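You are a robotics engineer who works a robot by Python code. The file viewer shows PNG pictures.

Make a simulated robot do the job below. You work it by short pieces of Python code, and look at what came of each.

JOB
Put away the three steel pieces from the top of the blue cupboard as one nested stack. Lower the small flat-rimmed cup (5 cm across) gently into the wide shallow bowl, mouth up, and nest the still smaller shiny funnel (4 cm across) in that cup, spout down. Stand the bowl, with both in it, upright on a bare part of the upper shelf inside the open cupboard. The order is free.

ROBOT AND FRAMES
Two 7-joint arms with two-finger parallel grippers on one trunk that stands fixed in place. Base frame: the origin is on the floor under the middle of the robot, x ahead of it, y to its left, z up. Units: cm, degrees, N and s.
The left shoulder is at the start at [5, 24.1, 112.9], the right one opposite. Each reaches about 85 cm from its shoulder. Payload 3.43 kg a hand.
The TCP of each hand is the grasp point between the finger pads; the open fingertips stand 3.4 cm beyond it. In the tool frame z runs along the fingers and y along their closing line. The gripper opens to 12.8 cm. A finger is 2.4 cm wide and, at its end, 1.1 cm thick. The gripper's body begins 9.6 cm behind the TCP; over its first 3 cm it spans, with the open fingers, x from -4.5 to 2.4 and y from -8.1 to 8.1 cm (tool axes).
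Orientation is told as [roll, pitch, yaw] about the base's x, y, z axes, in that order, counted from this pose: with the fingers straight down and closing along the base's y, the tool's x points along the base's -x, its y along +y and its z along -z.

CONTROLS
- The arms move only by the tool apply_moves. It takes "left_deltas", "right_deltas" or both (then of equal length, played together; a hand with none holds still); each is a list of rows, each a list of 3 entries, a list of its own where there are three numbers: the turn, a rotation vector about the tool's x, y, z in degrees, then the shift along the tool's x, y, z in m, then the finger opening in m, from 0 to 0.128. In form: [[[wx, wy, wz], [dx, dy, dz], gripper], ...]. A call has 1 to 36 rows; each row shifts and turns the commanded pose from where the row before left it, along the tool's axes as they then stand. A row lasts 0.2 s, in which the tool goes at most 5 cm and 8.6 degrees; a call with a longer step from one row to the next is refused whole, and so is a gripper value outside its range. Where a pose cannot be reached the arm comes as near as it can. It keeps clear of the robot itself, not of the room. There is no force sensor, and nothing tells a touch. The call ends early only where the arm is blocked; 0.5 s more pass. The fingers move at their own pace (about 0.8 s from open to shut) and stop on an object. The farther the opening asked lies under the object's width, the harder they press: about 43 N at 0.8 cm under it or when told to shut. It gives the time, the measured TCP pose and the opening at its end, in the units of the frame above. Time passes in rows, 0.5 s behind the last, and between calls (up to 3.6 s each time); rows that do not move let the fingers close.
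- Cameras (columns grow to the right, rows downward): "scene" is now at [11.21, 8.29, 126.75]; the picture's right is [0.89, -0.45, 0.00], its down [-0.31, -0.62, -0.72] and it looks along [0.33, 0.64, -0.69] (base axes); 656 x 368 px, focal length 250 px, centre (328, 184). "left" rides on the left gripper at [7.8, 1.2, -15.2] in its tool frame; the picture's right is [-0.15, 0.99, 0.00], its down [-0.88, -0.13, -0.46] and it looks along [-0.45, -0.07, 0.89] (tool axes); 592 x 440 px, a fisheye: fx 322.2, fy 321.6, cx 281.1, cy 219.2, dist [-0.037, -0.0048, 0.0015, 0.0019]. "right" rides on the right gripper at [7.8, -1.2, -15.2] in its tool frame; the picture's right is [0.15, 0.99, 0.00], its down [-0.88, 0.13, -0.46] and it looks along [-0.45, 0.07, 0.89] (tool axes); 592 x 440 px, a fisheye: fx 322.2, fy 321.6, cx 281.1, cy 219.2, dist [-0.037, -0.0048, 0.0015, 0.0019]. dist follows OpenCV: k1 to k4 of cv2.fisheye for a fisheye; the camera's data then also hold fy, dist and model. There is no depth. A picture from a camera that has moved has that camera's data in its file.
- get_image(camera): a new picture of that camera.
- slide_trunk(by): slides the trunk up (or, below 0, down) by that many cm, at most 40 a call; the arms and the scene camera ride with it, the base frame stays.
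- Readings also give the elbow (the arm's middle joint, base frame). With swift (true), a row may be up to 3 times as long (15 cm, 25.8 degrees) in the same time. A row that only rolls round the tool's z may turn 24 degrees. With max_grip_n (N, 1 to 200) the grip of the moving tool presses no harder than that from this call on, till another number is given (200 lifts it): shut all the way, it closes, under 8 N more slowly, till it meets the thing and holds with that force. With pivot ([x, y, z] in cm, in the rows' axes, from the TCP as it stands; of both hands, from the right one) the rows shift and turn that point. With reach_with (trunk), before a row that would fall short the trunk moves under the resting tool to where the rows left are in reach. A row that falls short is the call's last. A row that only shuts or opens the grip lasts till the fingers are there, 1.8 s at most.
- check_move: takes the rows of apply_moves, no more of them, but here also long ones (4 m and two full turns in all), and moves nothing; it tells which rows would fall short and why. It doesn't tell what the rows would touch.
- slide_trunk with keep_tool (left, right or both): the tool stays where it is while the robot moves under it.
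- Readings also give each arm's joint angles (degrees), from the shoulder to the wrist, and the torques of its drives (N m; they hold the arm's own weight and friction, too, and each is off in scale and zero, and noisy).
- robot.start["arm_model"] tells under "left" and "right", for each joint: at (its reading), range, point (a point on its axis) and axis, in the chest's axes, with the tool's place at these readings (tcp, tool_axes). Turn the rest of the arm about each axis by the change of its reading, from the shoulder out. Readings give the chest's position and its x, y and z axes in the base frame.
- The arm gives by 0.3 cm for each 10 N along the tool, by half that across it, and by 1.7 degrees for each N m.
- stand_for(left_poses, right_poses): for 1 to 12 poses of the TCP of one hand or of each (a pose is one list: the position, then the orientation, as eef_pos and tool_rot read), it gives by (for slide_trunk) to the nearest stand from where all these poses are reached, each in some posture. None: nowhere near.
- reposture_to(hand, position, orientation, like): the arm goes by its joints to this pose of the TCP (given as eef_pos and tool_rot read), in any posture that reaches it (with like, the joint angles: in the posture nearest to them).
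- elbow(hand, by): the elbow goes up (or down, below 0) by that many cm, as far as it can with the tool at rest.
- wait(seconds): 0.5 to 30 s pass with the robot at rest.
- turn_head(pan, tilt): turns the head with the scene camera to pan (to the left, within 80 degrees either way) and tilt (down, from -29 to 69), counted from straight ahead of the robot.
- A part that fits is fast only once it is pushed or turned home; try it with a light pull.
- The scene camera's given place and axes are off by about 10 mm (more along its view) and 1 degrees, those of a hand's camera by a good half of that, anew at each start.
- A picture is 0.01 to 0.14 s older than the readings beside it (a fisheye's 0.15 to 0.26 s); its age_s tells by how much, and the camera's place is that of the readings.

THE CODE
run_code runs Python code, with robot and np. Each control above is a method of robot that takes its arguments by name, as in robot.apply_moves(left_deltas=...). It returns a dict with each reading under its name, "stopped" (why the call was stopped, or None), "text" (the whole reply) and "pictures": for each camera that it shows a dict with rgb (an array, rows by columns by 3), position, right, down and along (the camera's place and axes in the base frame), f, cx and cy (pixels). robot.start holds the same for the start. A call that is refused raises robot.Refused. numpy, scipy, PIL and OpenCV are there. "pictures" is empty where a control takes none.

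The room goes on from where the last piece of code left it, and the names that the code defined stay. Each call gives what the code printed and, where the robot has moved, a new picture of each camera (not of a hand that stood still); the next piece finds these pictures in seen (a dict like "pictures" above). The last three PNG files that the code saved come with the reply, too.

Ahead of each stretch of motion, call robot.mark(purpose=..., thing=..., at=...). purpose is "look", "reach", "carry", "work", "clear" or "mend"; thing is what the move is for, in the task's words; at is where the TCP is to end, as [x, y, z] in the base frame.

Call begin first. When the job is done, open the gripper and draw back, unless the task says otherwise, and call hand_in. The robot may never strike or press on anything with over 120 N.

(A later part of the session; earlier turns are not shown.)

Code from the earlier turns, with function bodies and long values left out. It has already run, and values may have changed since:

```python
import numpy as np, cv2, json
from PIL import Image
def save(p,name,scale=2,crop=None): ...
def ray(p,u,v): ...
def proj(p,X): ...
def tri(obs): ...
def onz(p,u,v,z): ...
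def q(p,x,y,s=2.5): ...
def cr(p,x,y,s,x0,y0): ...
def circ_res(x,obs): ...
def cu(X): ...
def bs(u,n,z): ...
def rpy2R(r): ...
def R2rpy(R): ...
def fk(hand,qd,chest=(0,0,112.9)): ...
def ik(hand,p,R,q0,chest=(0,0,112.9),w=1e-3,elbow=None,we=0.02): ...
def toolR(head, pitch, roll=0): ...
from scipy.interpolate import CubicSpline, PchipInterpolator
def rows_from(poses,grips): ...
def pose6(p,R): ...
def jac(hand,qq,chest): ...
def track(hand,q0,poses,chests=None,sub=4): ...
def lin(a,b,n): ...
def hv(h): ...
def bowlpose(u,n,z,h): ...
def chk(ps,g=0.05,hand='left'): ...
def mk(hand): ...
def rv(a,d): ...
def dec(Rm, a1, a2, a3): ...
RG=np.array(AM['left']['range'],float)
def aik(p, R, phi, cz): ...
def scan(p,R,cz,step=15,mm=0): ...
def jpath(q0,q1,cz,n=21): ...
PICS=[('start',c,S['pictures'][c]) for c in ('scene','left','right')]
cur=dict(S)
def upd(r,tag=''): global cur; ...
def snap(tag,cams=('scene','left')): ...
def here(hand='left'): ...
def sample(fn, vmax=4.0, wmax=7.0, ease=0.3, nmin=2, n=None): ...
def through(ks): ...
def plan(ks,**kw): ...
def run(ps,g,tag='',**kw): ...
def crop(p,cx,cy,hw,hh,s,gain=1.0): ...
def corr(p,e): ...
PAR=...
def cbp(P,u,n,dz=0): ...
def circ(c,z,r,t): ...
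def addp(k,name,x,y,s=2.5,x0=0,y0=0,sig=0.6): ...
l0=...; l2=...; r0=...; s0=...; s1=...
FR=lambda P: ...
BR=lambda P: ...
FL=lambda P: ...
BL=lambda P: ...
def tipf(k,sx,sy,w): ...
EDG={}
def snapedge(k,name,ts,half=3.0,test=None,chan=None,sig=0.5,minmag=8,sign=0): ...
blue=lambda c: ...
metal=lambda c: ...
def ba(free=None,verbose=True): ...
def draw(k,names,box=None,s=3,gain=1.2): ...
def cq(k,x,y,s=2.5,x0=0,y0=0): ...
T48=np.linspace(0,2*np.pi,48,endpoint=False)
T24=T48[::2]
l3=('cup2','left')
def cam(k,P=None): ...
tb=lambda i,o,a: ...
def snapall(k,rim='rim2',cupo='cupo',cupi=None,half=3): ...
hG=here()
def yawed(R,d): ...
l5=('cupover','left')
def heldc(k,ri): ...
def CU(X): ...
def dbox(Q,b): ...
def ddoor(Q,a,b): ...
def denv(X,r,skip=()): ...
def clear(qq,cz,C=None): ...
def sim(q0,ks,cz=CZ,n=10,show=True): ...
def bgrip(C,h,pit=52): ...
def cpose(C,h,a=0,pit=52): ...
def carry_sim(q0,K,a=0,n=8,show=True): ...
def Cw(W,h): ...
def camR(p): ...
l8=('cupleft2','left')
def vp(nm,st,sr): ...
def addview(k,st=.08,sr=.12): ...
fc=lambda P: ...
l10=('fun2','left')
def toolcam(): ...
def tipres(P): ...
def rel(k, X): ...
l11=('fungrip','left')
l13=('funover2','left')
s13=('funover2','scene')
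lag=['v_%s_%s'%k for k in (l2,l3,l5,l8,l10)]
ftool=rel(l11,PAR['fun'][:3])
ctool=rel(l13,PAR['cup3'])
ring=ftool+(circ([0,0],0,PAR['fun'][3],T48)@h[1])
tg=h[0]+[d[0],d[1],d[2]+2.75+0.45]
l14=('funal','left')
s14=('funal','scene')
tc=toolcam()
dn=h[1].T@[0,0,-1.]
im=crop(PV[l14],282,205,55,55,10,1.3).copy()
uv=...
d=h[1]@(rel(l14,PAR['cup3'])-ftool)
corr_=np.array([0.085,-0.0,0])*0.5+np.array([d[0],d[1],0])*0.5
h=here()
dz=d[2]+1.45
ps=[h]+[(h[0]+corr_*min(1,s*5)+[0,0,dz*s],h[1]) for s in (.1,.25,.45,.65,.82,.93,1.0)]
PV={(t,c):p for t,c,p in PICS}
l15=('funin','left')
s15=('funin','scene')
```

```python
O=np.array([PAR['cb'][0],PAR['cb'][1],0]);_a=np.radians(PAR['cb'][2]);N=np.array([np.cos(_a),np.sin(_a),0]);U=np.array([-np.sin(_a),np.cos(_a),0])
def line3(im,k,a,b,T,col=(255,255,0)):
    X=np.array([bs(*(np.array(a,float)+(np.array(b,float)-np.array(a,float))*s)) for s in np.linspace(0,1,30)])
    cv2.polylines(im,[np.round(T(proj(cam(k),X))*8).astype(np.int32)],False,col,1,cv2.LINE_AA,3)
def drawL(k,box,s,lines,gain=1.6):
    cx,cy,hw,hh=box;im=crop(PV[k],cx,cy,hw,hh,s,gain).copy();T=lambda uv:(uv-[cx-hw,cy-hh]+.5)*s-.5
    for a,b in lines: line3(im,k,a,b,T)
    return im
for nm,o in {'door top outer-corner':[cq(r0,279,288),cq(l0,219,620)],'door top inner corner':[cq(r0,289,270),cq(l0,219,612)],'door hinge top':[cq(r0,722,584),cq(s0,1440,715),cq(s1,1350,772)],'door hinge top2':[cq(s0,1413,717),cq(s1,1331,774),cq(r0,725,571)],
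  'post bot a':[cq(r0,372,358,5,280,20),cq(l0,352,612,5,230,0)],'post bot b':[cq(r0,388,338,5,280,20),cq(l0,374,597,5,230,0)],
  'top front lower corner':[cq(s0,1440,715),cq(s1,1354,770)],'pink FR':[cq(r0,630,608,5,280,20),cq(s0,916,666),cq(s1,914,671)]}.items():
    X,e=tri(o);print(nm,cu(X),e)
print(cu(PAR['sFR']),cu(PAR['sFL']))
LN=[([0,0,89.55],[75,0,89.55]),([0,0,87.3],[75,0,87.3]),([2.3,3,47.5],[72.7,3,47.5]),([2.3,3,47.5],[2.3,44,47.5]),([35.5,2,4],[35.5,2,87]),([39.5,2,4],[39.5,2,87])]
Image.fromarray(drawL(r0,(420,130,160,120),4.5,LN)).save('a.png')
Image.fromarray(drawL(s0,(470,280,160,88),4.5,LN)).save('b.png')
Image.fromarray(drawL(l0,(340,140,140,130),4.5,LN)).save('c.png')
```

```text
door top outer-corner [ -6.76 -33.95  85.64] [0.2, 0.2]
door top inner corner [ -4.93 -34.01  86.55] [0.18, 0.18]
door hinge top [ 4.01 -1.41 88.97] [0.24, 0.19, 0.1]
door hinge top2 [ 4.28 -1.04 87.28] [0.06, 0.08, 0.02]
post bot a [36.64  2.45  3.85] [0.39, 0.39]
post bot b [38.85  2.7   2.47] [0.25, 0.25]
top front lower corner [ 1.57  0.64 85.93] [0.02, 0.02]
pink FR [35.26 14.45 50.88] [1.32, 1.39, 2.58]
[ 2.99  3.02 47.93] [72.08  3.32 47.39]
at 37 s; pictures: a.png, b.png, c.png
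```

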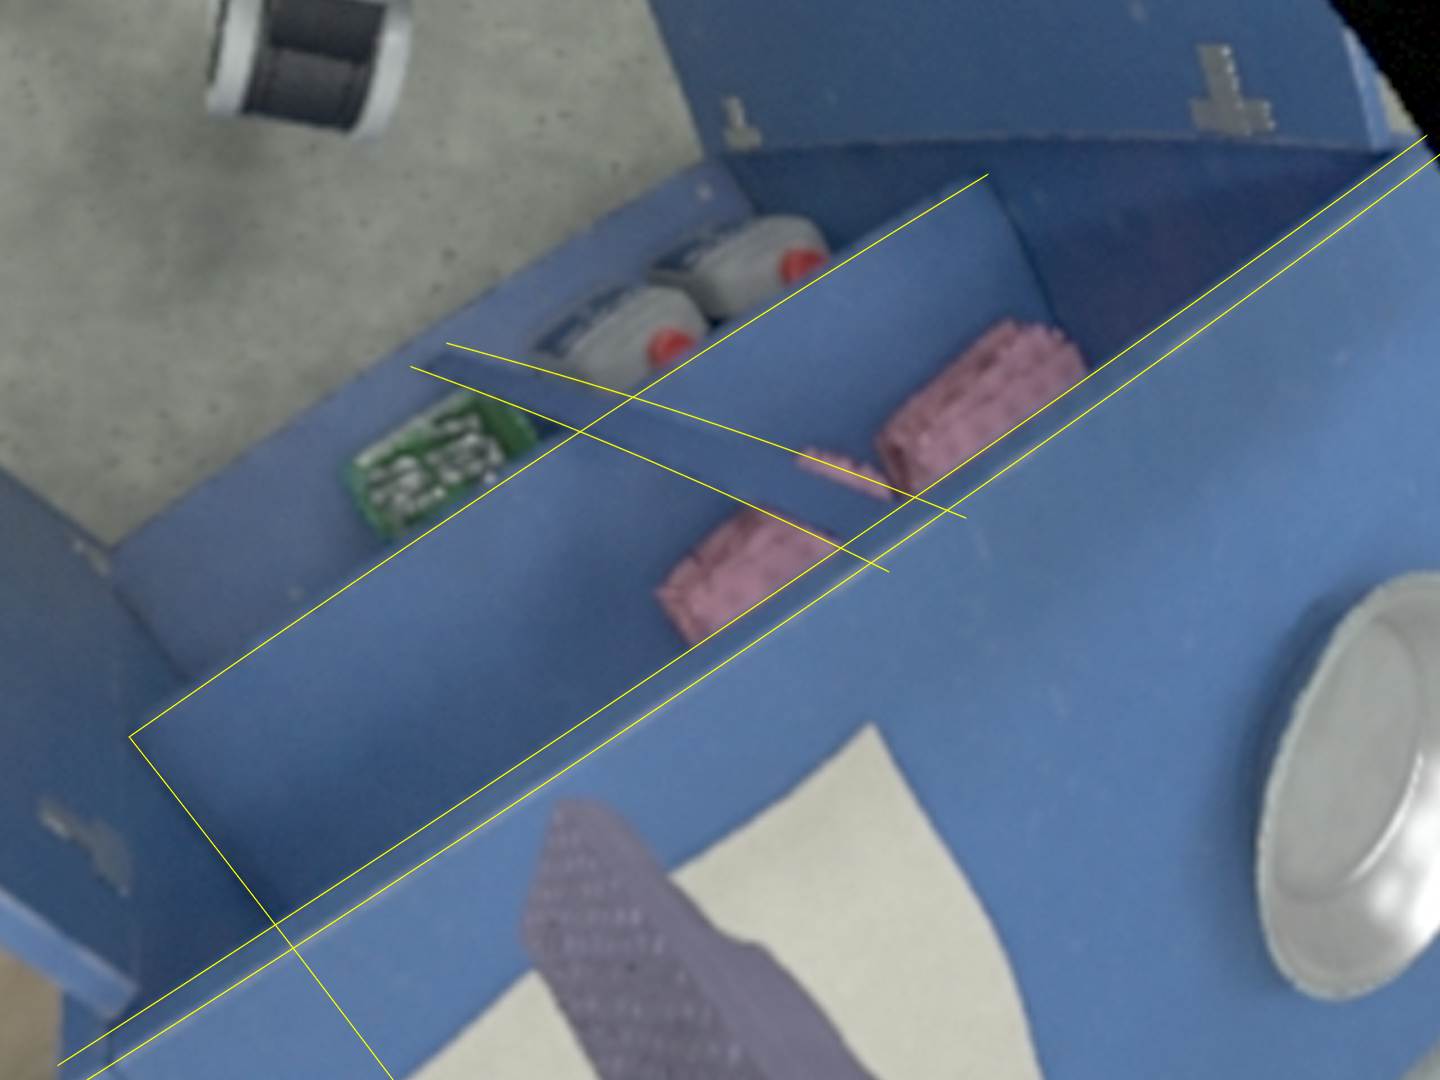

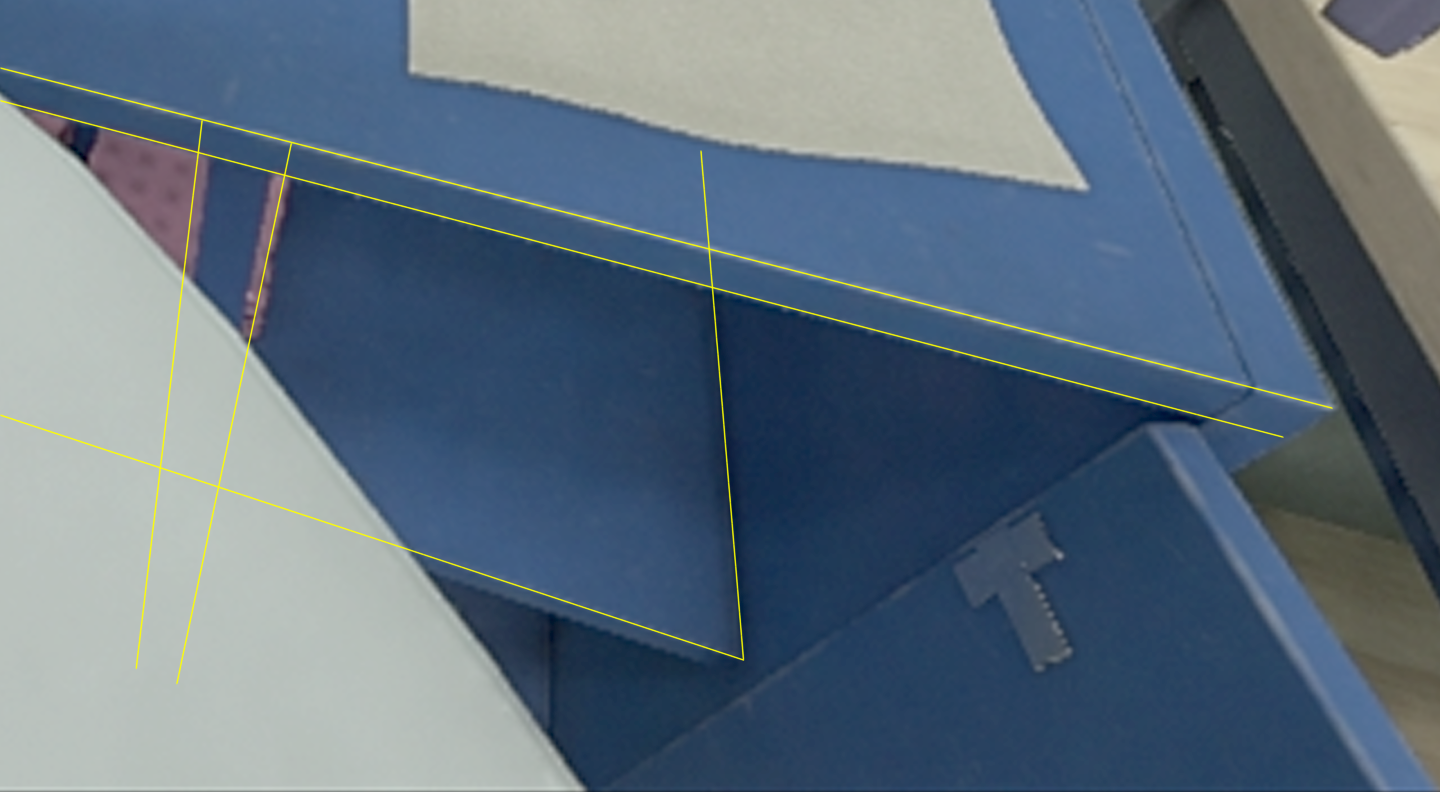

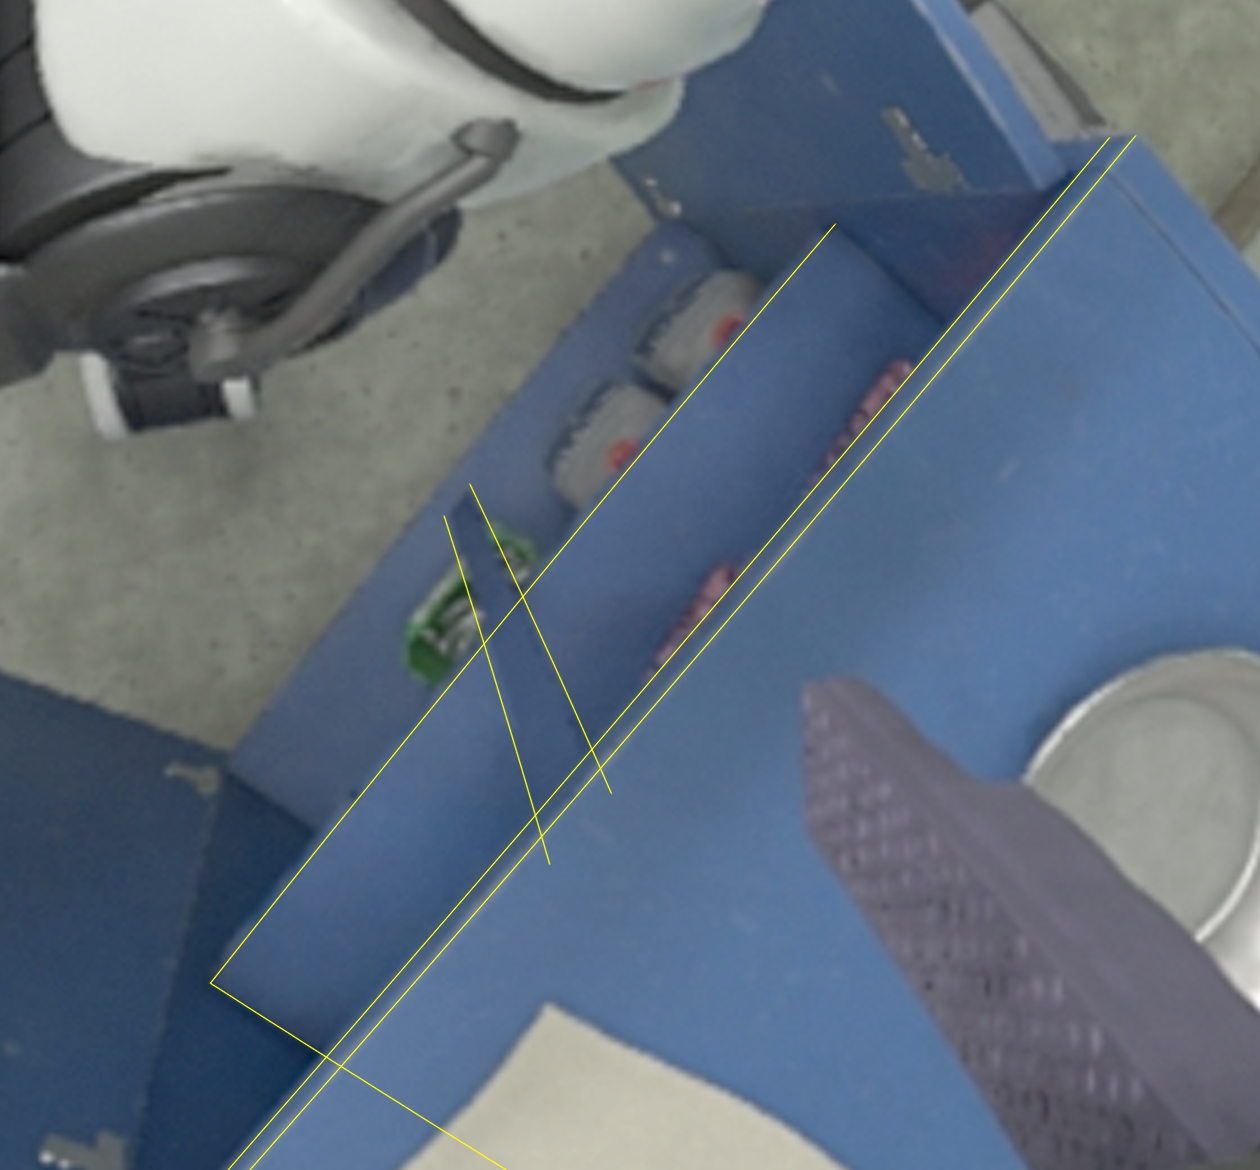

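```python
BOX={'top':([0,0,87.0],[75.1,45.0,89.6]),'rside':([0,0,0],[2.4,45,89]),'lside':([72.6,0,0],[75.1,45,89]),'post':([35.9,1.5,0],[39.2,3.5,88]),'shelf':([0,2.5,45],[75,45,47.6]),'pink':([33,10,47],[67,30,56]),'wall':([-50,46,0],[150,60,200])}
def ddoor(Q,a,b):
    a=np.array(a,float);b=np.array(b,float);d=b-a;t=np.clip((Q[:,:2]-a)@d/(d@d),0,1)
    return np.hypot(np.maximum(np.linalg.norm(Q[:,:2]-a-t[:,None]*d,axis=1)-1,0),np.maximum(Q[:,2]-87.2,0))
def denv(X,r,skip=()):
    Q=CU(X);o={k:(dbox(Q,b)-r).min() for k,b in BOX.items() if k not in skip}
    o['doorR']=(ddoor(Q,[3.4,-1.2],[-5.8,-34])-r).min();o['doorL']=(ddoor(Q,[72,-1.2],[77,-34])-r).min()
    k=min(o,key=o.get);return round(float(o[k]),1),k
PIT=52
def bgrip(C,h,pit=PIT):
    R=toolR(h,pit,-90);return (np.array(C,float)+[0,0,4.4]-9.58*hv(h)-0.55*R[:,2],R)
def cpose(C,h,a=0): return bgrip(C,h)
ZT=89.55;bc=np.array([*PAR['bowl3'],ZT]);u0,n0,_=cu(bc);print(u0,n0)
H0=74
h=here()
pg,Rg=bgrip(bc,H0);pre=pg-3.9*Rg[:,2]
def bywrist(ks):
    f=through([(p-23.6*R[:,2],R) for p,R in ks]);return lambda s:(lambda w,R:(w+23.6*R[:,2],R))(*f(s))
up=(h[0]+[0,0,2.6],h[1])
mid=(np.array([35.2,46.5,99.3]),toolR(56,55,-45))
fn=through([h,up,mid,(pre,Rg)]);tail=sample(fn,vmax=2.5,wmax=7.6)
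CZ=122.4
o=track('left',cur['left_joint angles'],tail+[(pg,Rg)],[CZ]*(len(tail)+1))
for (p,R),x in zip(tail+[(pg,Rg)],o):
    tipc=np.array([p+R@[sx*1.2,sy*3.2,3.4] for sx in(1,-1) for sy in(1,-1)])
    print(np.round(x[0]),round(x[1],1),np.round(x[2]),'tip zmin',tipc[:,2].min().round(1),'W-S',np.linalg.norm(x[3]-[5,24.1,CZ]).round(1))
qg=o[-1][0]
print(chk([h]+tail+[(pg,Rg)]))
```

```text
49.37427159319296 18.953830160738484
[  94.  109. -105.  130.   53.  -66. -116.] 0.0 [ -3.  54. 121.] tip zmin 93.4 W-S 29.4
[  95.  110. -103.  130.   55.  -67. -118.] 0.0 [ -4.  54. 121.] tip zmin 94.5 W-S 29.2
[  95.  110. -102.  131.   56.  -69. -117.] 0.0 [ -4.  54. 121.] tip zmin 95.4 W-S 28.9
[  96.  109. -102.  132.   55.  -71. -110.] 0.0 [ -3.  54. 121.] tip zmin 95.4 W-S 28.5
[  96.  108. -103.  133.   53.  -73. -103.] 0.0 [ -3.  54. 121.] tip zmin 95.4 W-S 27.9
[  97.  107. -104.  134.   52.  -75.  -94.] 0.0 [ -2.  54. 121.] tip zmin 95.3 W-S 27.4
[  98.  105. -105.  135.   50.  -78.  -85.] 0.0 [ -1.  55. 121.] tip zmin 95.2 W-S 26.9
[  98.  103. -106.  136.   49.  -80.  -75.] 0.0 [ -0.  55. 121.] tip zmin 95.1 W-S 26.5
[  98.  101. -106.  137.   49.  -83.  -65.] 0.0 [  1.  55. 121.] tip zmin 95.0 W-S 26.1
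[  99.   99. -107.  138.   48.  -86.  -55.] 0.0 [  2.  55. 121.] tip zmin 94.9 W-S 25.9
[  99.   96. -108.  138.   48.  -89.  -45.] 0.0 [  4.  55. 122.] tip zmin 94.8 W-S 25.7
[  99.   94. -108.  138.   49.  -91.  -35.] 0.0 [  5.  55. 122.] tip zmin 94.8 W-S 25.5
[  99.   91. -108.  138.   49.  -94.  -25.] 0.0 [  6.  55. 122.] tip zmin 94.7 W-S 25.4
[  99.   89. -109.  139.   49.  -96.  -15.] 0.0 [  8.  55. 122.] tip zmin 94.5 W-S 25.3
[  98.   87. -109.  139.   50.  -98.   -5.] 0.0 [  9.  55. 122.] tip zmin 94.3 W-S 25.1
[  98.   84. -109.  139.   50. -100.    5.] 0.0 [ 10.  55. 122.] tip zmin 94.1 W-S 25.0
[  97.   82. -109.  140.   50. -102.   14.] 0.0 [ 11.  55. 122.] tip zmin 93.8 W-S 24.8
[  96.   80. -109.  140.   51. -104.   23.] 0.0 [ 12.  54. 122.] tip zmin 93.6 W-S 24.8
[  95.   78. -109.  140.   52. -105.   30.] 0.0 [ 13.  54. 122.] tip zmin 93.4 W-S 24.7
[  94.   77. -109.  140.   52. -106.   37.] 0.0 [ 14.  54. 122.] tip zmin 93.2 W-S 24.7
[  94.   76. -109.  140.   53. -107.   42.] 0.0 [ 15.  54. 122.] tip zmin 93.0 W-S 24.7
[  93.   75. -109.  140.   53. -108.   46.] 0.0 [ 15.  53. 122.] tip zmin 92.9 W-S 24.8
[  93.   74. -109.  140.   54. -109.   49.] 0.0 [ 15.  53. 122.] tip zmin 92.8 W-S 24.8
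[  89.   76. -112.  136.   47. -102.   46.] 0.0 [ 14.  54. 122.] tip zmin 89.7 W-S 26.7
every row is in reach
at 37 s; pictures: scene
```

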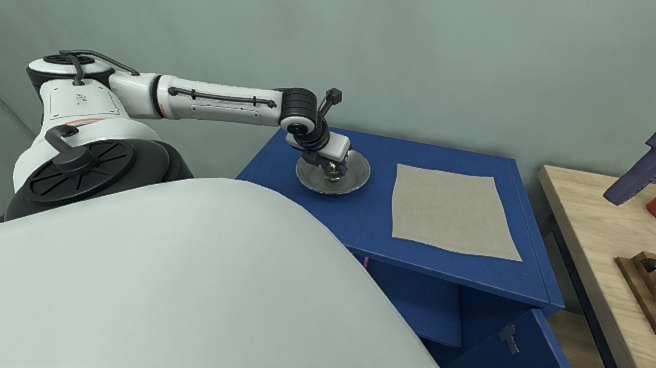

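```python
from scipy.optimize import minimize
def carry_fn(K):
    K=np.array(K,float);d=np.sqrt((np.diff(K[:,:3],axis=0)**2).sum(1)+(np.diff(K[:,3])*0.3)**2);t=np.r_[0,np.cumsum(d)]/d.sum()
    return PchipInterpolator(t,K)
HBc=np.array([[x,y,z] for x in(-5,2.4) for y in(-8.1,0,8.1) for z in(-9.6,-15.5)])
T12=T48[::3]
def hand_clear(k):
    C=bs(*k[:3]);p,R=bgrip(C,k[3]);o={}
    def dd(X,r,skip=()):
        Q=CU(X);v={b:(dbox(Q,BOX[b])-r).min() for b in BOX if b not in skip};v['doorR']=(ddoor(Q,[3.4,-1.2],[-5.8,-34])-r).min();return v
    for nm,X,r in (('wr',np.array([p-23.6*R[:,2],p-17*R[:,2]]),np.array([6.5,5])),('body',p+HBc@R.T,.3),('cam',np.array([p+R@[8.2,1.2,-16]]),2.8),
         ('bowl',np.vstack([circ(C,C[2]+4.4,9.8,T24),circ(C,C[2]+2.2,8.3,T24),circ(C,C[2],6.6,T24)]),0)):
        for b,v in dd(X,r).items():o[nm+'-'+b]=v
    return o,p-23.6*R[:,2]
def report(K,q0,czf=lambda k:CZ,n=30):
    f=carry_fn(K);qq=np.array(q0,float)
    for s in np.linspace(0,1,n+1):
        k=f(s);cz=czf(k);C=bs(*k[:3]);o=track('left',qq,[bgrip(C,k[3])],[cz]);qq=o[0][0]
        c,W=hand_clear(k);c2=clear(qq,cz);c.update({'up-'+c2['up'][1]:c2['up'][0],'fore-'+c2['fore'][1]:c2['fore'][0]})
        b=sorted(c,key=c.get)[:2]
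        print(np.round(k,1),np.round(qq).astype(int),round(o[0][1],1),'E',np.round(cu(o[0][2])),'W',np.round(W),[(x,round(float(c[x]),1)) for x in b])
    return qq
def Cw(W,h): return cu(np.array([W[0],W[1],0])+24.45*hv(h))[:2]
K1=[(u0,n0,ZT,H0),(u0-0.6,n0,ZT+2.0,H0-1),(*Cw((29.5,28.5),50),92.3,50),(*Cw((29.5,27),15),92.3,15),(*Cw((29,25),-20),92.3,-20),(10.5,-12.3,91.8,-50),(14.2,-13.2,85,-52),(15,-13,77,-45),(15.5,-11,70,-28),(16,-6,63,0)]
qe=report(K1,qg)
```

```text
[49.4 19.  89.6 74. ] [  89   76 -112  136   47 -102   46] 0.0 E [ 66.   4. 122.] W [ 29.  29. 113.] [('bowl-top', 0.0), ('body-top', 7.1)]
[48.  19.1 91.8 71.5] [  92   76 -110  137   50 -104   43] 0.0 E [ 66.   4. 122.] W [ 29.  29. 115.] [('bowl-top', 2.2), ('body-top', 9.3)]
[45.4 19.9 92.1 65.3] [  93   76 -110  138   48 -102   38] 0.0 E [ 65.   4. 122.] W [ 29.  29. 116.] [('bowl-top', 2.5), ('body-top', 9.6)]
[42.  20.9 92.3 57.2] [  94   76 -110  138   45  -98   31] 0.0 E [ 65.   4. 122.] W [ 30.  29. 116.] [('bowl-top', 2.7), ('body-top', 9.8)]
[38.8 21.3 92.3 49.6] [  94   76 -111  138   43  -94   25] 0.0 E [ 65.   4. 122.] W [ 29.  28. 116.] [('bowl-top', 2.7), ('body-top', 9.8)]
[35.7 21.1 92.3 42.8] [  94   75 -111  138   42  -91   21] 0.0 E [ 65.   4. 122.] W [ 29.  28. 116.] [('bowl-top', 2.7), ('body-top', 9.9)]
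[32.6 20.5 92.3 36.1] [  94   74 -111  138   41  -87   16] 0.0 E [ 65.   5. 122.] W [ 29.  28. 116.] [('bowl-top', 2.7), ('body-top', 9.9)]
[29.6 19.6 92.3 29.4] [  94   73 -111  138   40  -84   12] 0.0 E [ 64.   5. 122.] W [ 29.  27. 116.] [('bowl-top', 2.7), ('body-top', 9.9)]
[26.6 18.5 92.3 22.8] [  94   73 -111  138   39  -80    7] 0.0 E [ 64.   5. 123.] W [ 29.  27. 116.] [('bowl-top', 2.7), ('body-top', 9.9)]
[24.  17.3 92.3 16.2] [  95   72 -112  138   39  -76    2] 0.0 E [ 64.   5. 123.] W [ 29.  27. 116.] [('bowl-top', 2.7), ('body-top', 9.9)]
[21.5 15.9 92.3  9.6] [  95   72 -112  138   39  -72   -3] 0.0 E [ 64.   5. 123.] W [ 30.  27. 116.] [('bowl-top', 2.7), ('body-top', 9.8)]
[19.  13.9 92.3  3. ] [  95   71 -112  138   39  -68   -7] 0.0 E [ 63.   5. 123.] W [ 30.  27. 116.] [('bowl-top', 2.7), ('body-top', 9.9)]
[16.6 11.5 92.3 -3.6] [  95   70 -112  138   40  -65  -12] 0.0 E [ 62.   5. 123.] W [ 30.  26. 116.] [('bowl-top', 2.7), ('bowl-rside', 8.1)]
[ 14.6   8.8  92.3 -10. ] [  95   69 -112  138   41  -62  -16] 0.0 E [ 62.   6. 123.] W [ 30.  25. 116.] [('bowl-top', 2.7), ('bowl-rside', 6.5)]
[ 13.1   6.1  92.3 -16.3] [  96   68 -113  139   42  -59  -20] 0.0 E [ 61.   6. 123.] W [ 29.  25. 116.] [('bowl-top', 2.7), ('bowl-rside', 5.3)]
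[ 12.3   3.3  92.3 -22.6] [  96   68 -113  140   43  -56  -25] 0.0 E [ 62.   6. 123.] W [ 29.  25. 116.] [('bowl-top', 2.7), ('bowl-rside', 4.7)]
[ 11.7  -0.3  92.3 -29.5] [  96   68 -114  142   44  -53  -30] 0.0 E [ 62.   6. 123.] W [ 28.  25. 116.] [('bowl-top', 2.7), ('bowl-rside', 4.3)]
[ 11.2  -4.4  92.2 -36.5] [  96   67 -115  143   44  -51  -34] 0.0 E [ 61.   6. 123.] W [ 27.  24. 116.] [('bowl-top', 2.6), ('bowl-rside', 4.6)]
[ 10.8  -8.2  92.1 -42.9] [  96   65 -116  144   46  -48  -38] 0.3 E [ 60.   6. 123.] W [ 26.  23. 116.] [('bowl-top', 3.0), ('bowl-doorR', 5.1)]
[ 10.6 -11.1  92.  -47.8] [  96   63 -116  144   47  -46  -41] 0.6 E [ 59.   7. 123.] W [ 26.  22. 115.] [('bowl-top', 5.0), ('bowl-doorR', 5.1)]
[ 10.6 -12.4  91.7 -50.2] [  96   62 -117  144   47  -45  -43] 0.6 E [ 58.   7. 123.] W [ 26.  22. 115.] [('bowl-doorR', 5.1), ('bowl-top', 5.9)]
[ 12.4 -13.   88.9 -51.5] [  91   65 -120  144   39  -42  -44] 0.7 E [ 60.   6. 122.] W [ 25.  23. 112.] [('bowl-doorR', 4.6), ('bowl-top', 4.9)]
[ 14.2 -13.2  84.9 -52. ] [  83   67 -122  143   26  -40  -41] 0.0 E [ 61.   6. 120.] W [ 23.  25. 108.] [('bowl-top', 3.4), ('bowl-doorR', 3.6)]
[ 14.7 -13.2  81.4 -50.1] [  74   65 -122  140   14  -40  -34] 0.0 E [ 61.   6. 117.] W [ 22.  24. 105.] [('bowl-doorR', 3.3), ('bowl-top', 3.6)]
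[ 14.9 -13.   77.9 -46.1] [  64   62 -120  136    3  -44  -25] 0.0 E [ 60.   5. 114.] W [ 21.  24. 101.] [('bowl-doorR', 3.5), ('cam-top', 5.0)]
[ 15.2 -12.7  74.7 -40.9] [  55   58 -117  132   -6  -48  -17] 0.0 E [ 59.   5. 111.] W [20. 22. 98.] [('bowl-doorR', 3.6), ('cam-top', 3.9)]
[ 15.4 -11.8  71.8 -33.5] [  48   53 -115  128  -12  -55   -8] 0.0 E [ 58.   3. 108.] W [18. 21. 95.] [('bowl-doorR', 3.6), ('cam-top', 4.7)]
[ 15.6 -10.7  69.3 -25.7] [  42   48 -112  123  -16  -61   -1] 0.0 E [ 56.   2. 105.] W [17. 19. 93.] [('bowl-doorR', 3.5), ('fore-top', 6.2)]
[ 15.7  -9.4  67.  -17.7] [  37   43 -110  118  -17  -67    5] 0.0 E [ 55.   0. 103.] W [17. 17. 90.] [('bowl-doorR', 3.3), ('fore-top', 4.7)]
[15.9 -7.8 64.8 -9.1] [  33   38 -107  112  -17  -72   10] 0.0 E [ 54.  -1. 101.] W [17. 14. 88.] [('bowl-doorR', 3.0), ('fore-top', 3.5)]
[16. -6. 63.  0.] [  31   32 -103  106  -15  -76   15] 0.0 E [52. -3. 99.] W [18. 12. 86.] [('bowl-doorR', 2.6), ('up-top', 2.7)]
at 37 s; pictures: none, as the robot has not moved
```

```python
K2=[(u0,n0,ZT,H0),(u0-0.6,n0,ZT+1.8,H0-1),(*Cw((29.5,28.5),50),92.0,50),(*Cw((29.8,27),15),92.0,15),(*Cw((29.8,25),-20),92.0,-20),(9.8,-8.2,91.6,-47),(11,-12,89,-55),(14.2,-13,83.5,-54),(15.5,-13,76,-48),(16.5,-12,65,-42)]
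K3=[(16.5,-12,55,-42),(17,-6,53,-20),(17,1,51.5,3),(17.3,8,50.3,23),(17.8,15,49.5,40)]
def summ(K,q0,cz,n=24):
    f=carry_fn(K);qq=np.array(q0,float);best={};mm=(99,0);er=0
    for s in np.linspace(0,1,n+1)[1:]:
        k=f(s);o=track('left',qq,[bgrip(bs(*k[:3]),k[3])],[cz]);qq=o[0][0];er=max(er,o[0][1])
        c2=clear(qq,cz)
        for a in('up','fore'):
            kk=a+'-'+c2[a][1];best[kk]=min(best.get(kk,99),c2[a][0])
        m=np.minimum(qq-RG[:,0],RG[:,1]-qq)
        if m.min()<mm[0]:mm=(round(float(m.min()),1),int(m.argmin()+1))
    print('   ',np.round(qq).astype(int),'E',np.round(cu(o[0][2])),'err',round(er,1),'margin',mm,best);return qq
for phi in (104,95,88,80):
    s=[s for s in aik(pg,Rg,phi,CZ) if s[0][5]<0 and s[0][1]<90 and abs(s[0][2])<147 and -66<s[0][0]][0];print(phi,np.round(s[0]),s[2])
    qq=summ(K2,s[0],CZ);summ(K3,qq,CZ-10)
s=[s for s in aik(pg,Rg,92,CZ) if s[0][5]<0 and s[0][1]<90 and abs(s[0][2])<147 and -66<s[0][0]][0]
qq=report(K2,s[0],n=24);report(K3,qq,lambda k:CZ-10,n=10);
```

```text
104 [ 103.   74. -127.  136.   49.  -99.   49.] [ 14.89  53.54 123.51]
    [  47   51 -120  113  -22  -39   -3] E [ 57.   3. 108.] err 0.0 margin (3.1, 4) {'up-top': 11.0, 'fore-top': 3.6}
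    [ 37  21 -87  70   6 -73  26] E [45. -4. 89.] err 0.0 margin (28.3, 3) {'up-top': -5.3, 'fore-top': -5.3}
95 [  71.   77.  -93.  136.   45. -105.   43.] [ 13.28  53.92 119.53]
    [ 31  55 -99 113 -15 -35 -21] E [ 61.   1. 106.] err 0.0 margin (3.1, 4) {'up-top': 9.0, 'fore-top': 3.8}
    [ 27  19 -69  70  -5 -73  15] E [47. -8. 86.] err 0.0 margin (31.1, 4) {'up-top': -3.8, 'fore-top': -3.8}
88 [  44.   76.  -63.  136.   41. -110.   38.] [ 12.1   53.75 116.39]
    [ 13  55 -78 113  -7 -33 -39] E [ 65.  -3. 104.] err 0.0 margin (3.1, 4) {'up-top': 7.2, 'fore-top': 4.3}
    [ 16  12 -47  70 -19 -70   2] E [ 48. -13.  83.] err 0.0 margin (31.1, 4) {'up-top': -2.0, 'fore-top': -2.0, 'up-doorL': 0.9, 'fore-doorL': 0.9}
80 [  24.   71.  -40.  136.   36. -115.   32.] [ 10.87  53.08 112.82]
    [  5  53 -68 113  -2 -33 -49] E [ 66.  -5. 103.] err 0.0 margin (0.3, 6) {'up-top': 6.8, 'fore-top': 4.8}
    [ 11   7 -36  70 -27 -67  -5] E [ 48. -16.  82.] err 0.0 margin (30.2, 2) {'up-top': -0.7, 'fore-top': -0.7, 'up-doorL': -0.9, 'fore-doorL': -0.9, 'fore-post': 8.4}
[49.4 19.  89.6 74. ] [  59   77  -79  136   43 -107   41] 0.0 E [ 67.   3. 118.] W [ 29.  29. 113.] [('bowl-top', 0.0), ('body-top', 7.1)]
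[47.6 19.2 91.6 70.5] [  62   77  -78  137   45 -109   38] 0.0 E [ 66.   3. 118.] W [ 29.  29. 115.] [('bowl-top', 2.0), ('body-top', 9.1)]
[44.2 20.2 91.9 62.7] [  63   76  -78  138   43 -106   31] 0.0 E [ 66.   4. 118.] W [ 29.  28. 115.] [('bowl-top', 2.3), ('body-top', 9.4)]
[40.4 21.2 92.  53.4] [  63   76  -78  137   40 -101   23] 0.0 E [ 66.   4. 119.] W [ 30.  29. 115.] [('bowl-top', 2.4), ('body-top', 9.5)]
[36.9 21.2 92.  45.5] [ 63  76 -79 138  39 -97  17] 0.0 E [ 66.   4. 119.] W [ 29.  28. 115.] [('bowl-top', 2.4), ('body-top', 9.6)]
[33.4 20.7 92.  37.9] [ 64  75 -79 138  38 -93  11] 0.0 E [ 65.   4. 118.] W [ 29.  28. 115.] [('bowl-top', 2.4), ('body-top', 9.6)]
[29.9 19.8 92.  30.4] [ 64  74 -79 138  37 -89   6] 0.0 E [ 65.   4. 118.] W [ 29.  27. 115.] [('bowl-top', 2.4), ('body-top', 9.6)]
[26.5 18.6 92.  22.8] [ 65  73 -80 138  37 -85   0] 0.0 E [ 65.   4. 118.] W [ 30.  27. 115.] [('bowl-top', 2.4), ('body-top', 9.6)]
[23.5 17.4 92.  15.4] [ 65  73 -80 137  37 -81  -6] 0.0 E [ 64.   4. 118.] W [ 30.  27. 115.] [('bowl-top', 2.4), ('body-top', 9.5)]
[20.6 15.7 92.   7.9] [ 65  72 -80 137  38 -76 -12] 0.0 E [ 64.   4. 118.] W [ 30.  27. 115.] [('bowl-top', 2.4), ('body-top', 9.5)]
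[17.7 13.3 92.   0.5] [ 66  71 -80 137  39 -73 -17] 0.0 E [ 64.   5. 118.] W [ 30.  26. 115.] [('bowl-top', 2.4), ('bowl-rside', 8.7)]
[15.1 10.5 92.  -6.8] [ 66  69 -81 137  40 -70 -22] 0.0 E [ 63.   5. 118.] W [ 30.  26. 115.] [('bowl-top', 2.4), ('bowl-rside', 6.8)]
[ 13.    7.5  92.  -14.2] [ 67  68 -81 137  42 -67 -28] 0.0 E [ 62.   5. 117.] W [ 30.  25. 115.] [('bowl-top', 2.4), ('bowl-rside', 5.0)]
[ 11.8   4.4  92.  -21.4] [ 67  69 -82 138  44 -63 -34] 0.0 E [ 62.   5. 118.] W [ 30.  25. 115.] [('bowl-top', 2.4), ('bowl-rside', 4.1)]
[ 11.    1.   92.  -28.8] [ 67  69 -83 139  46 -60 -40] 0.0 E [ 62.   5. 118.] W [ 29.  25. 115.] [('bowl-top', 2.4), ('bowl-rside', 3.6)]
[ 10.3  -2.7  91.9 -36.1] [ 67  68 -84 140  48 -57 -46] 0.0 E [ 62.   5. 117.] W [ 29.  24. 115.] [('bowl-top', 2.3), ('bowl-rside', 3.4)]
[  9.9  -6.3  91.7 -43.1] [ 68  67 -85 140  51 -55 -52] 0.0 E [ 62.   5. 117.] W [ 28.  24. 115.] [('bowl-top', 2.1), ('bowl-rside', 4.2)]
[ 10.   -9.7  91.1 -50.3] [ 68  67 -86 140  53 -52 -60] 0.0 E [ 61.   5. 117.] W [ 28.  24. 115.] [('bowl-top', 3.4), ('bowl-doorR', 4.1)]
[ 11.2 -12.2  88.6 -55. ] [ 64  68 -89 140  50 -48 -64] 0.0 E [ 62.   5. 116.] W [ 27.  24. 112.] [('bowl-doorR', 3.2), ('bowl-top', 4.0)]
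[ 13.5 -12.9  85.1 -54.4] [ 57  70 -92 141  39 -44 -61] 0.0 E [ 64.   4. 116.] W [ 25.  25. 109.] [('bowl-doorR', 3.1), ('bowl-top', 3.1)]
[ 14.7 -13.   81.2 -52.6] [ 50  70 -94 138  27 -41 -55] 0.0 E [ 64.   3. 114.] W [ 23.  25. 105.] [('bowl-doorR', 3.3), ('bowl-top', 3.5)]
[ 15.4 -13.   77.2 -48.9] [ 41  66 -94 134  13 -40 -46] 0.0 E [ 64.   3. 112.] W [ 22.  25. 101.] [('bowl-doorR', 3.9), ('cam-top', 4.0)]
[ 15.8 -12.9  73.2 -46.2] [ 34  63 -93 129   3 -39 -39] 0.0 E [ 64.   2. 109.] W [20. 24. 97.] [('cam-top', 1.8), ('cam-post', 4.1)]
[ 16.2 -12.5  69.1 -43.9] [ 28  59 -92 122  -5 -37 -33] 0.0 E [ 63.   0. 107.] W [20. 24. 93.] [('cam-top', 1.9), ('cam-post', 3.4)]
[ 16.5 -12.   65.  -42. ] [ 23  55 -90 113 -12 -34 -29] 0.0 E [ 63.  -1. 105.] W [19. 24. 88.] [('cam-top', 3.3), ('cam-post', 3.5)]
[ 16.5 -12.   55.  -42. ] [ 23  55 -90 113 -12 -34 -29] 0.0 E [63. -1. 95.] W [19. 24. 78.] [('fore-top', -2.8), ('up-top', -1.9)]
[ 16.8  -9.6  54.1 -33. ] [ 18  53 -86 112 -17 -40 -21] 0.0 E [63. -2. 93.] W [19. 23. 78.] [('up-top', -2.8), ('fore-top', -2.8)]
[ 17.   -7.2  53.3 -24.1] [ 14  50 -82 110 -19 -46 -15] 0.0 E [63. -4. 92.] W [18. 22. 77.] [('up-top', -2.8), ('fore-top', -2.8)]
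[ 17.   -4.6  52.7 -15.3] [ 12  46 -79 108 -20 -51 -10] 0.0 E [62. -5. 90.] W [19. 20. 76.] [('up-top', -2.1), ('fore-top', -2.1)]
[17.  -2.1 52.1 -6.7] [ 12  42 -77 105 -20 -57  -6] 0.0 E [61. -6. 89.] W [20. 18. 76.] [('up-top', -0.9), ('fore-top', -0.9)]
[17.   0.6 51.6  1.8] [ 12  38 -74 102 -19 -62  -2] 0.0 E [59. -7. 87.] W [22. 16. 75.] [('up-top', 0.1), ('fore-top', 0.1)]
[17.1  3.3 51.1 10. ] [ 12  33 -71  97 -17 -66   1] 0.0 E [57. -8. 86.] W [24. 15. 74.] [('up-top', 1.1), ('fore-top', 1.1)]
[17.2  6.1 50.6 18. ] [ 14  29 -68  92 -16 -69   3] 0.0 E [55. -9. 85.] W [27. 14. 74.] [('up-top', 2.0), ('fore-top', 2.0)]
[17.4  9.  50.2 25.6] [ 16  25 -65  86 -14 -71   6] 0.0 E [53. -9. 85.] W [30. 13. 74.] [('bowl-shelf', 2.6), ('up-top', 2.6)]
[17.6 12.  49.8 33. ] [ 18  21 -62  79 -13 -72   8] 0.0 E [ 50. -10.  85.] W [33. 12. 73.] [('bowl-shelf', 2.2), ('up-top', 3.0)]
[17.8 15.  49.5 40. ] [ 22  17 -59  70 -11 -72  10] 0.0 E [ 48. -10.  85.] W [37. 12. 73.] [('bowl-shelf', 1.9), ('up-top', 3.0)]
at 37 s; pictures: none, as the robot has not moved
```

```python
K4=[(u0,n0,ZT,H0),(u0-0.6,n0,ZT+1.8,H0-1),(*Cw((29.5,28.5),50),92.0,50),(*Cw((29.8,27),15),92.0,15),(*Cw((29.8,25),-20),92.0,-20),(9.8,-8.2,91.6,-47),(11,-12,89,-55),(14.2,-13.2,83.5,-53),(15,-13.8,75,-45),(15.8,-13,65,-38),(16.8,-8,57,-22),(17,0,54.5,2)]
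K5=[(17,0,54.5,2),(17.2,7,53.8,21),(17.8,14.5,53,35)]
for phi in (104,100,95,88,82):
    s=[s for s in aik(pg,Rg,phi,CZ) if s[0][5]<0 and s[0][1]<90 and abs(s[0][2])<147 and -66<s[0][0]][0];print(phi,np.round(s[0]),s[2])
    qq=summ(K4,s[0],CZ,30);qq=summ(K5,qq,CZ,10);summ([(17.8,14.5,49,35),(17.8,14.5,47.6,35)],qq,CZ-4,2)
```

```text
104 [ 103.   74. -127.  136.   49.  -99.   49.] [ 14.89  53.54 123.51]
    [  30   30 -105   84  -18  -59   24] E [51. -4. 98.] err 0.0 margin (2.7, 4) {'up-top': 2.4, 'fore-top': 1.5}
    [ 33  16 -90  54   1 -59  28] E [44. -7. 97.] err 0.0 margin (38.8, 2) {'up-top': 2.3, 'fore-top': 1.5}
    [ 33  13 -90  49   0 -56  29] E [43. -8. 93.] err 0.0 margin (36.1, 2) {'up-top': 1.2, 'fore-top': 1.1}
100 [  91.   76. -114.  136.   47. -102.   47.] [ 14.16  53.79 121.75]
    [ 25  31 -98  84 -20 -58  20] E [53. -5. 97.] err 0.0 margin (2.7, 4) {'up-top': 2.3, 'fore-top': 1.8}
    [ 30  16 -84  54  -3 -59  25] E [45. -8. 96.] err 0.0 margin (38.6, 2) {'up-top': 2.3, 'fore-top': 2.0}
    [ 30  13 -84  49  -4 -56  26] E [44. -9. 92.] err 0.0 margin (36.0, 2) {'up-top': 1.7, 'fore-top': 1.7}
95 [  71.   77.  -93.  136.   45. -105.   43.] [ 13.28  53.92 119.53]
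    [ 16  31 -84  84 -23 -55  11] E [56. -8. 96.] err 0.0 margin (2.7, 4) {'up-top': 2.9, 'fore-top': 2.6}
    [ 25  14 -71  54 -11 -59  18] E [ 46. -10.  95.] err 0.0 margin (37.3, 2) {'up-top': 3.1, 'fore-top': 3.1}
    [ 25  12 -71  49 -12 -55  19] E [ 45. -11.  91.] err 0.0 margin (34.9, 2) {'up-top': 3.3, 'fore-top': 3.3}
88 [  44.   76.  -63.  136.   41. -110.   38.] [ 12.1   53.75 116.39]
    [  1  27 -60  84 -29 -48  -6] E [ 59. -14.  94.] err 0.0 margin (2.7, 4) {'up-top': 5.0, 'fore-top': 4.5}
    [ 15   9 -48  54 -25 -55   5] E [ 47. -14.  93.] err 0.0 margin (31.9, 2) {'up-top': 7.8, 'fore-top': 6.2}
    [ 17   7 -48  49 -26 -52   8] E [ 46. -15.  89.] err 0.0 margin (30.1, 2) {'up-top': 7.5, 'fore-top': 7.0}
82 [  28.   73.  -45.  136.   37. -113.   34.] [ 11.17  53.29 113.71]
    [ -6  22 -49  84 -31 -44 -16] E [ 60. -17.  93.] err 0.0 margin (0.3, 6) {'up-top': 5.8, 'fore-top': 5.5, 'up-doorL': 5.5, 'fore-doorL': 5.5}
    [ 12   5 -36  54 -32 -52  -1] E [ 46. -17.  92.] err 0.0 margin (27.6, 2) {'up-doorL': 8.9, 'fore-doorL': 8.9, 'up-top': 10.2, 'fore-top': 7.4}
    [ 13   3 -36  49 -34 -49   2] E [ 45. -17.  89.] err 0.0 margin (26.3, 2) {'up-top': 9.9, 'fore-top': 8.7}
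at 37 s; pictures: none, as the robot has not moved
```

```python
f4=carry_fn(K4[:-1]+K5)
ks=[f4(s) for s in np.linspace(0,1,27)]
pp=[bgrip(bs(*k[:3]),k[3]) for k in ks]
print(chk([h,up,mid,(pre,Rg)]+pp,g=0.003))
# finger clearance from the bowl, cup and funnel on the way to the rim
up=(h[0]+[0,0,2.8],h[1]);mid=(np.array([35.2,46.5,100.0]),toolR(56,55,-45))
tail=sample(through([h,up,mid,(pre,Rg)]),vmax=2.5,wmax=8.3,ease=0.2)
gs=np.interp(np.arange(len(tail)),[0,3,8,len(tail)],[5.6,5.6,2.6,2.6])
obs=np.vstack([circ(bc,93.95,9.7,np.linspace(0,6.283,200)),circ(PAR['cup3'],94.0,2.1,T48)])
for (p,R),w in zip(tail,gs):
    pts3=np.array([p+R@[sx,sy*(w/2+t),z] for sx in(-1.2,0,1.2) for sy in(1,-1) for t in(0,.5,1.1) for z in(3.4,2.4,1.4)])
    print(round(w,1),np.linalg.norm(pts3[:,None]-obs[None],axis=2).min().round(1),end=' | ')
print(len(tail),chk([h]+tail))
```

```text
every row is in reach
5.6 0.7 | 5.6 1.0 | 5.6 1.9 | 5.6 1.9 | 5.0 1.9 | 4.4 2.0 | 3.8 2.2 | 3.2 2.6 | 2.6 2.9 | 2.6 3.3 | 2.6 3.7 | 2.6 3.0 | 2.6 2.2 | 2.6 1.4 | 2.6 0.9 | 2.6 0.7 | 2.6 0.8 | 2.6 1.0 | 2.6 1.3 | 2.6 1.6 | 20 every row is in reach
at 37 s; pictures: scene
```

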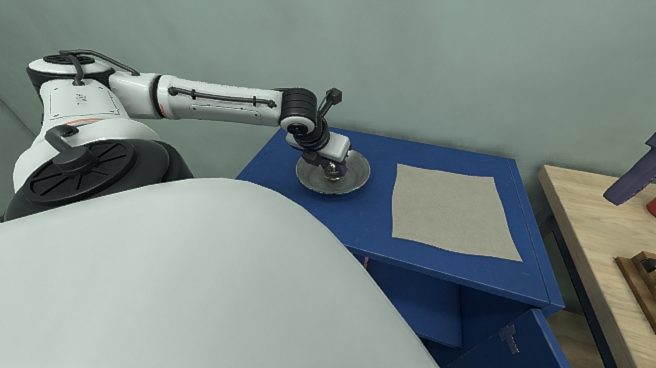

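```python
h=here()
mid2=(pre+[0,0,1.9]+1.3*hv(H0),toolR(71,53,-80))
tail=sample(through([h,up,mid,mid2,(pre,Rg)]),vmax=2.5,wmax=8.0,ease=0.22)
gs=np.interp(np.arange(len(tail)),[0,3,8,len(tail)],[5.6,5.6,2.6,2.6])
cl=[]
for (p,R),w in zip(tail,gs):
    pts3=np.array([p+R@[sx,sy*(w/2+t),z] for sx in(-1.2,0,1.2) for sy in(1,-1) for t in(0,.5,1.1) for z in(3.4,2.4,1.4)])
    cl.append(np.linalg.norm(pts3[:,None]-obs[None],axis=2).min())
print(np.round(cl,1))
o=track('left',cur['left_joint angles'],tail,[CZ]*len(tail));print('j4 max',max(x[0][3] for x in o),'j6 min',min(x[0][5] for x in o))
t_=chk([h]+tail+[(pg,Rg)]);print(t_)
assert min(cl[3:])>1.25 and t_.startswith('every')
robot.mark(purpose='clear',thing='small shiny funnel',at=[float(x) for x in up[0]])
rows=rows_from([h,h]+tail,[0.056]+list(gs/100))
upd(robot.apply_moves(left_deltas=rows[:1],max_grip_n=200),'open')
robot.mark(purpose='reach',thing='wide shallow bowl',at=[float(x) for x in pg])
r=run([h]+tail,gs/100,'to rim');upd(robot.wait(seconds=0.5),'settle')
P16=snap('rim1',('scene','left','right'));PV={(t,c):p for t,c,p in PICS};l16=('rim1','left');s16=('rim1','scene');r16=('rim1','right')
Image.fromarray(draw(l16,['rim3','c3o','back','lside','front'],s=2.5,gain=1.2)).save('a.png')
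Image.fromarray(crop(PV[l16],300,170,140,110,5,1.2)).save('b.png')
```

```text
[0.7 1.  1.9 1.9 1.9 2.  2.1 2.4 2.8 3.2 3.5 3.4 2.7 2.1 1.6 1.4 1.6 1.8 1.5 1.4 1.6]
j4 max 140.60123840436634 j6 min -108.59133237147954
every row is in reach
open stopped: None
t: 38.3
left_eef_pos: [35.31, 51.98, 95.99]
left_tool_rot: [0.0, 31.9, -145.9]
left_width: 5.58
left_joint angles: [93.4, 108.8, -106.7, 129.6, 51.4, -64.3, -115.0]
left_joint torques: [1.88, -1.39, 6.39, 0.67, -0.53, 0.32, -0.06]
left_elbow: [-3.07, 54.01, 121.2]
right_eef_pos: [37.14, 3.12, 126.42]
right_tool_rot: [-0.1, 0.0, 0.1]
right_width: 12.79
right_joint angles: [115.7, 2.2, -69.4, 76.8, -67.5, 115.0, -95.6]
right_joint torques: [9.59, 1.73, 4.95, -2.16, -0.06, -0.03, -0.01]
right_elbow: [32.83, -23.61, 136.79]
left joints allow a turn about the tool's z of: [60.0, -330.0]
trunk travel left (down, up): [-39.5, 0.6]
chest position: [-0.07, -0.03, 122.42]
chest axes: [[1.0, 0.0, 0.0001], [0.0, 1.0, 0.0001], [-0.0001, -0.0001, 1.0]]
head pan, tilt: [63.1, 44.0]
to rim stopped: None
t: 42.9
left_eef_pos: [32.75, 40.88, 97.31]
left_tool_rot: [38.2, 0.2, -16.1]
left_width: 2.57
left_joint angles: [91.9, 73.6, -108.7, 139.7, 53.3, -108.6, 49.3]
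left_joint torques: [4.72, 0.19, 4.72, 1.03, -0.6, -0.61, -0.03]
left_elbow: [15.72, 53.32, 122.05]
right_eef_pos: [37.14, 3.14, 126.41]
right_tool_rot: [-0.1, 0.0, 0.1]
right_width: 12.79
right_joint angles: [115.9, 2.2, -69.6, 76.8, -67.4, 114.9, -95.7]
right_joint torques: [9.05, 2.23, 5.02, -2.15, -0.06, -0.02, -0.02]
right_elbow: [32.52, -23.37, 136.7]
left joints allow a turn about the tool's z of: [230.0, -120.0]
trunk travel left (down, up): [-39.5, 0.6]
chest position: [-0.06, -0.02, 122.38]
chest axes: [[1.0, 0.0, 0.0], [0.0, 1.0, 0.0], [0.0, 0.0, 1.0]]
head pan, tilt: [63.1, 44.0]
aim [32.77 41.07 97.46] err [-0.02 -0.19 -0.15] [ 0.25  0.14 -0.1 ]
settle stopped: None
t: 43.4
left_eef_pos: [32.75, 40.88, 97.31]
left_tool_rot: [38.0, 0.3, -16.2]
left_width: 2.57
left_joint angles: [91.9, 73.7, -108.7, 139.7, 53.3, -108.6, 49.2]
left_joint torques: [5.3, 0.19, 4.93, 0.82, -0.48, -0.7, -0.06]
left_elbow: [15.38, 53.37, 121.98]
right_eef_pos: [37.14, 3.14, 126.41]
right_tool_rot: [-0.1, 0.0, 0.1]
right_width: 12.79
right_joint angles: [115.9, 2.2, -69.6, 76.8, -67.4, 114.9, -95.7]
right_joint torques: [9.2, 2.33, 4.96, -2.14, -0.06, 0.01, -0.01]
right_elbow: [32.52, -23.37, 136.7]
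trunk travel left (down, up): [-39.5, 0.6]
chest position: [-0.06, -0.02, 122.38]
chest axes: [[1.0, 0.0, 0.0], [0.0, 1.0, 0.0], [0.0, 0.0, 1.0]]
head pan, tilt: [63.1, 44.0]
at 43 s; pictures: scene, left, a.png, b.png
```

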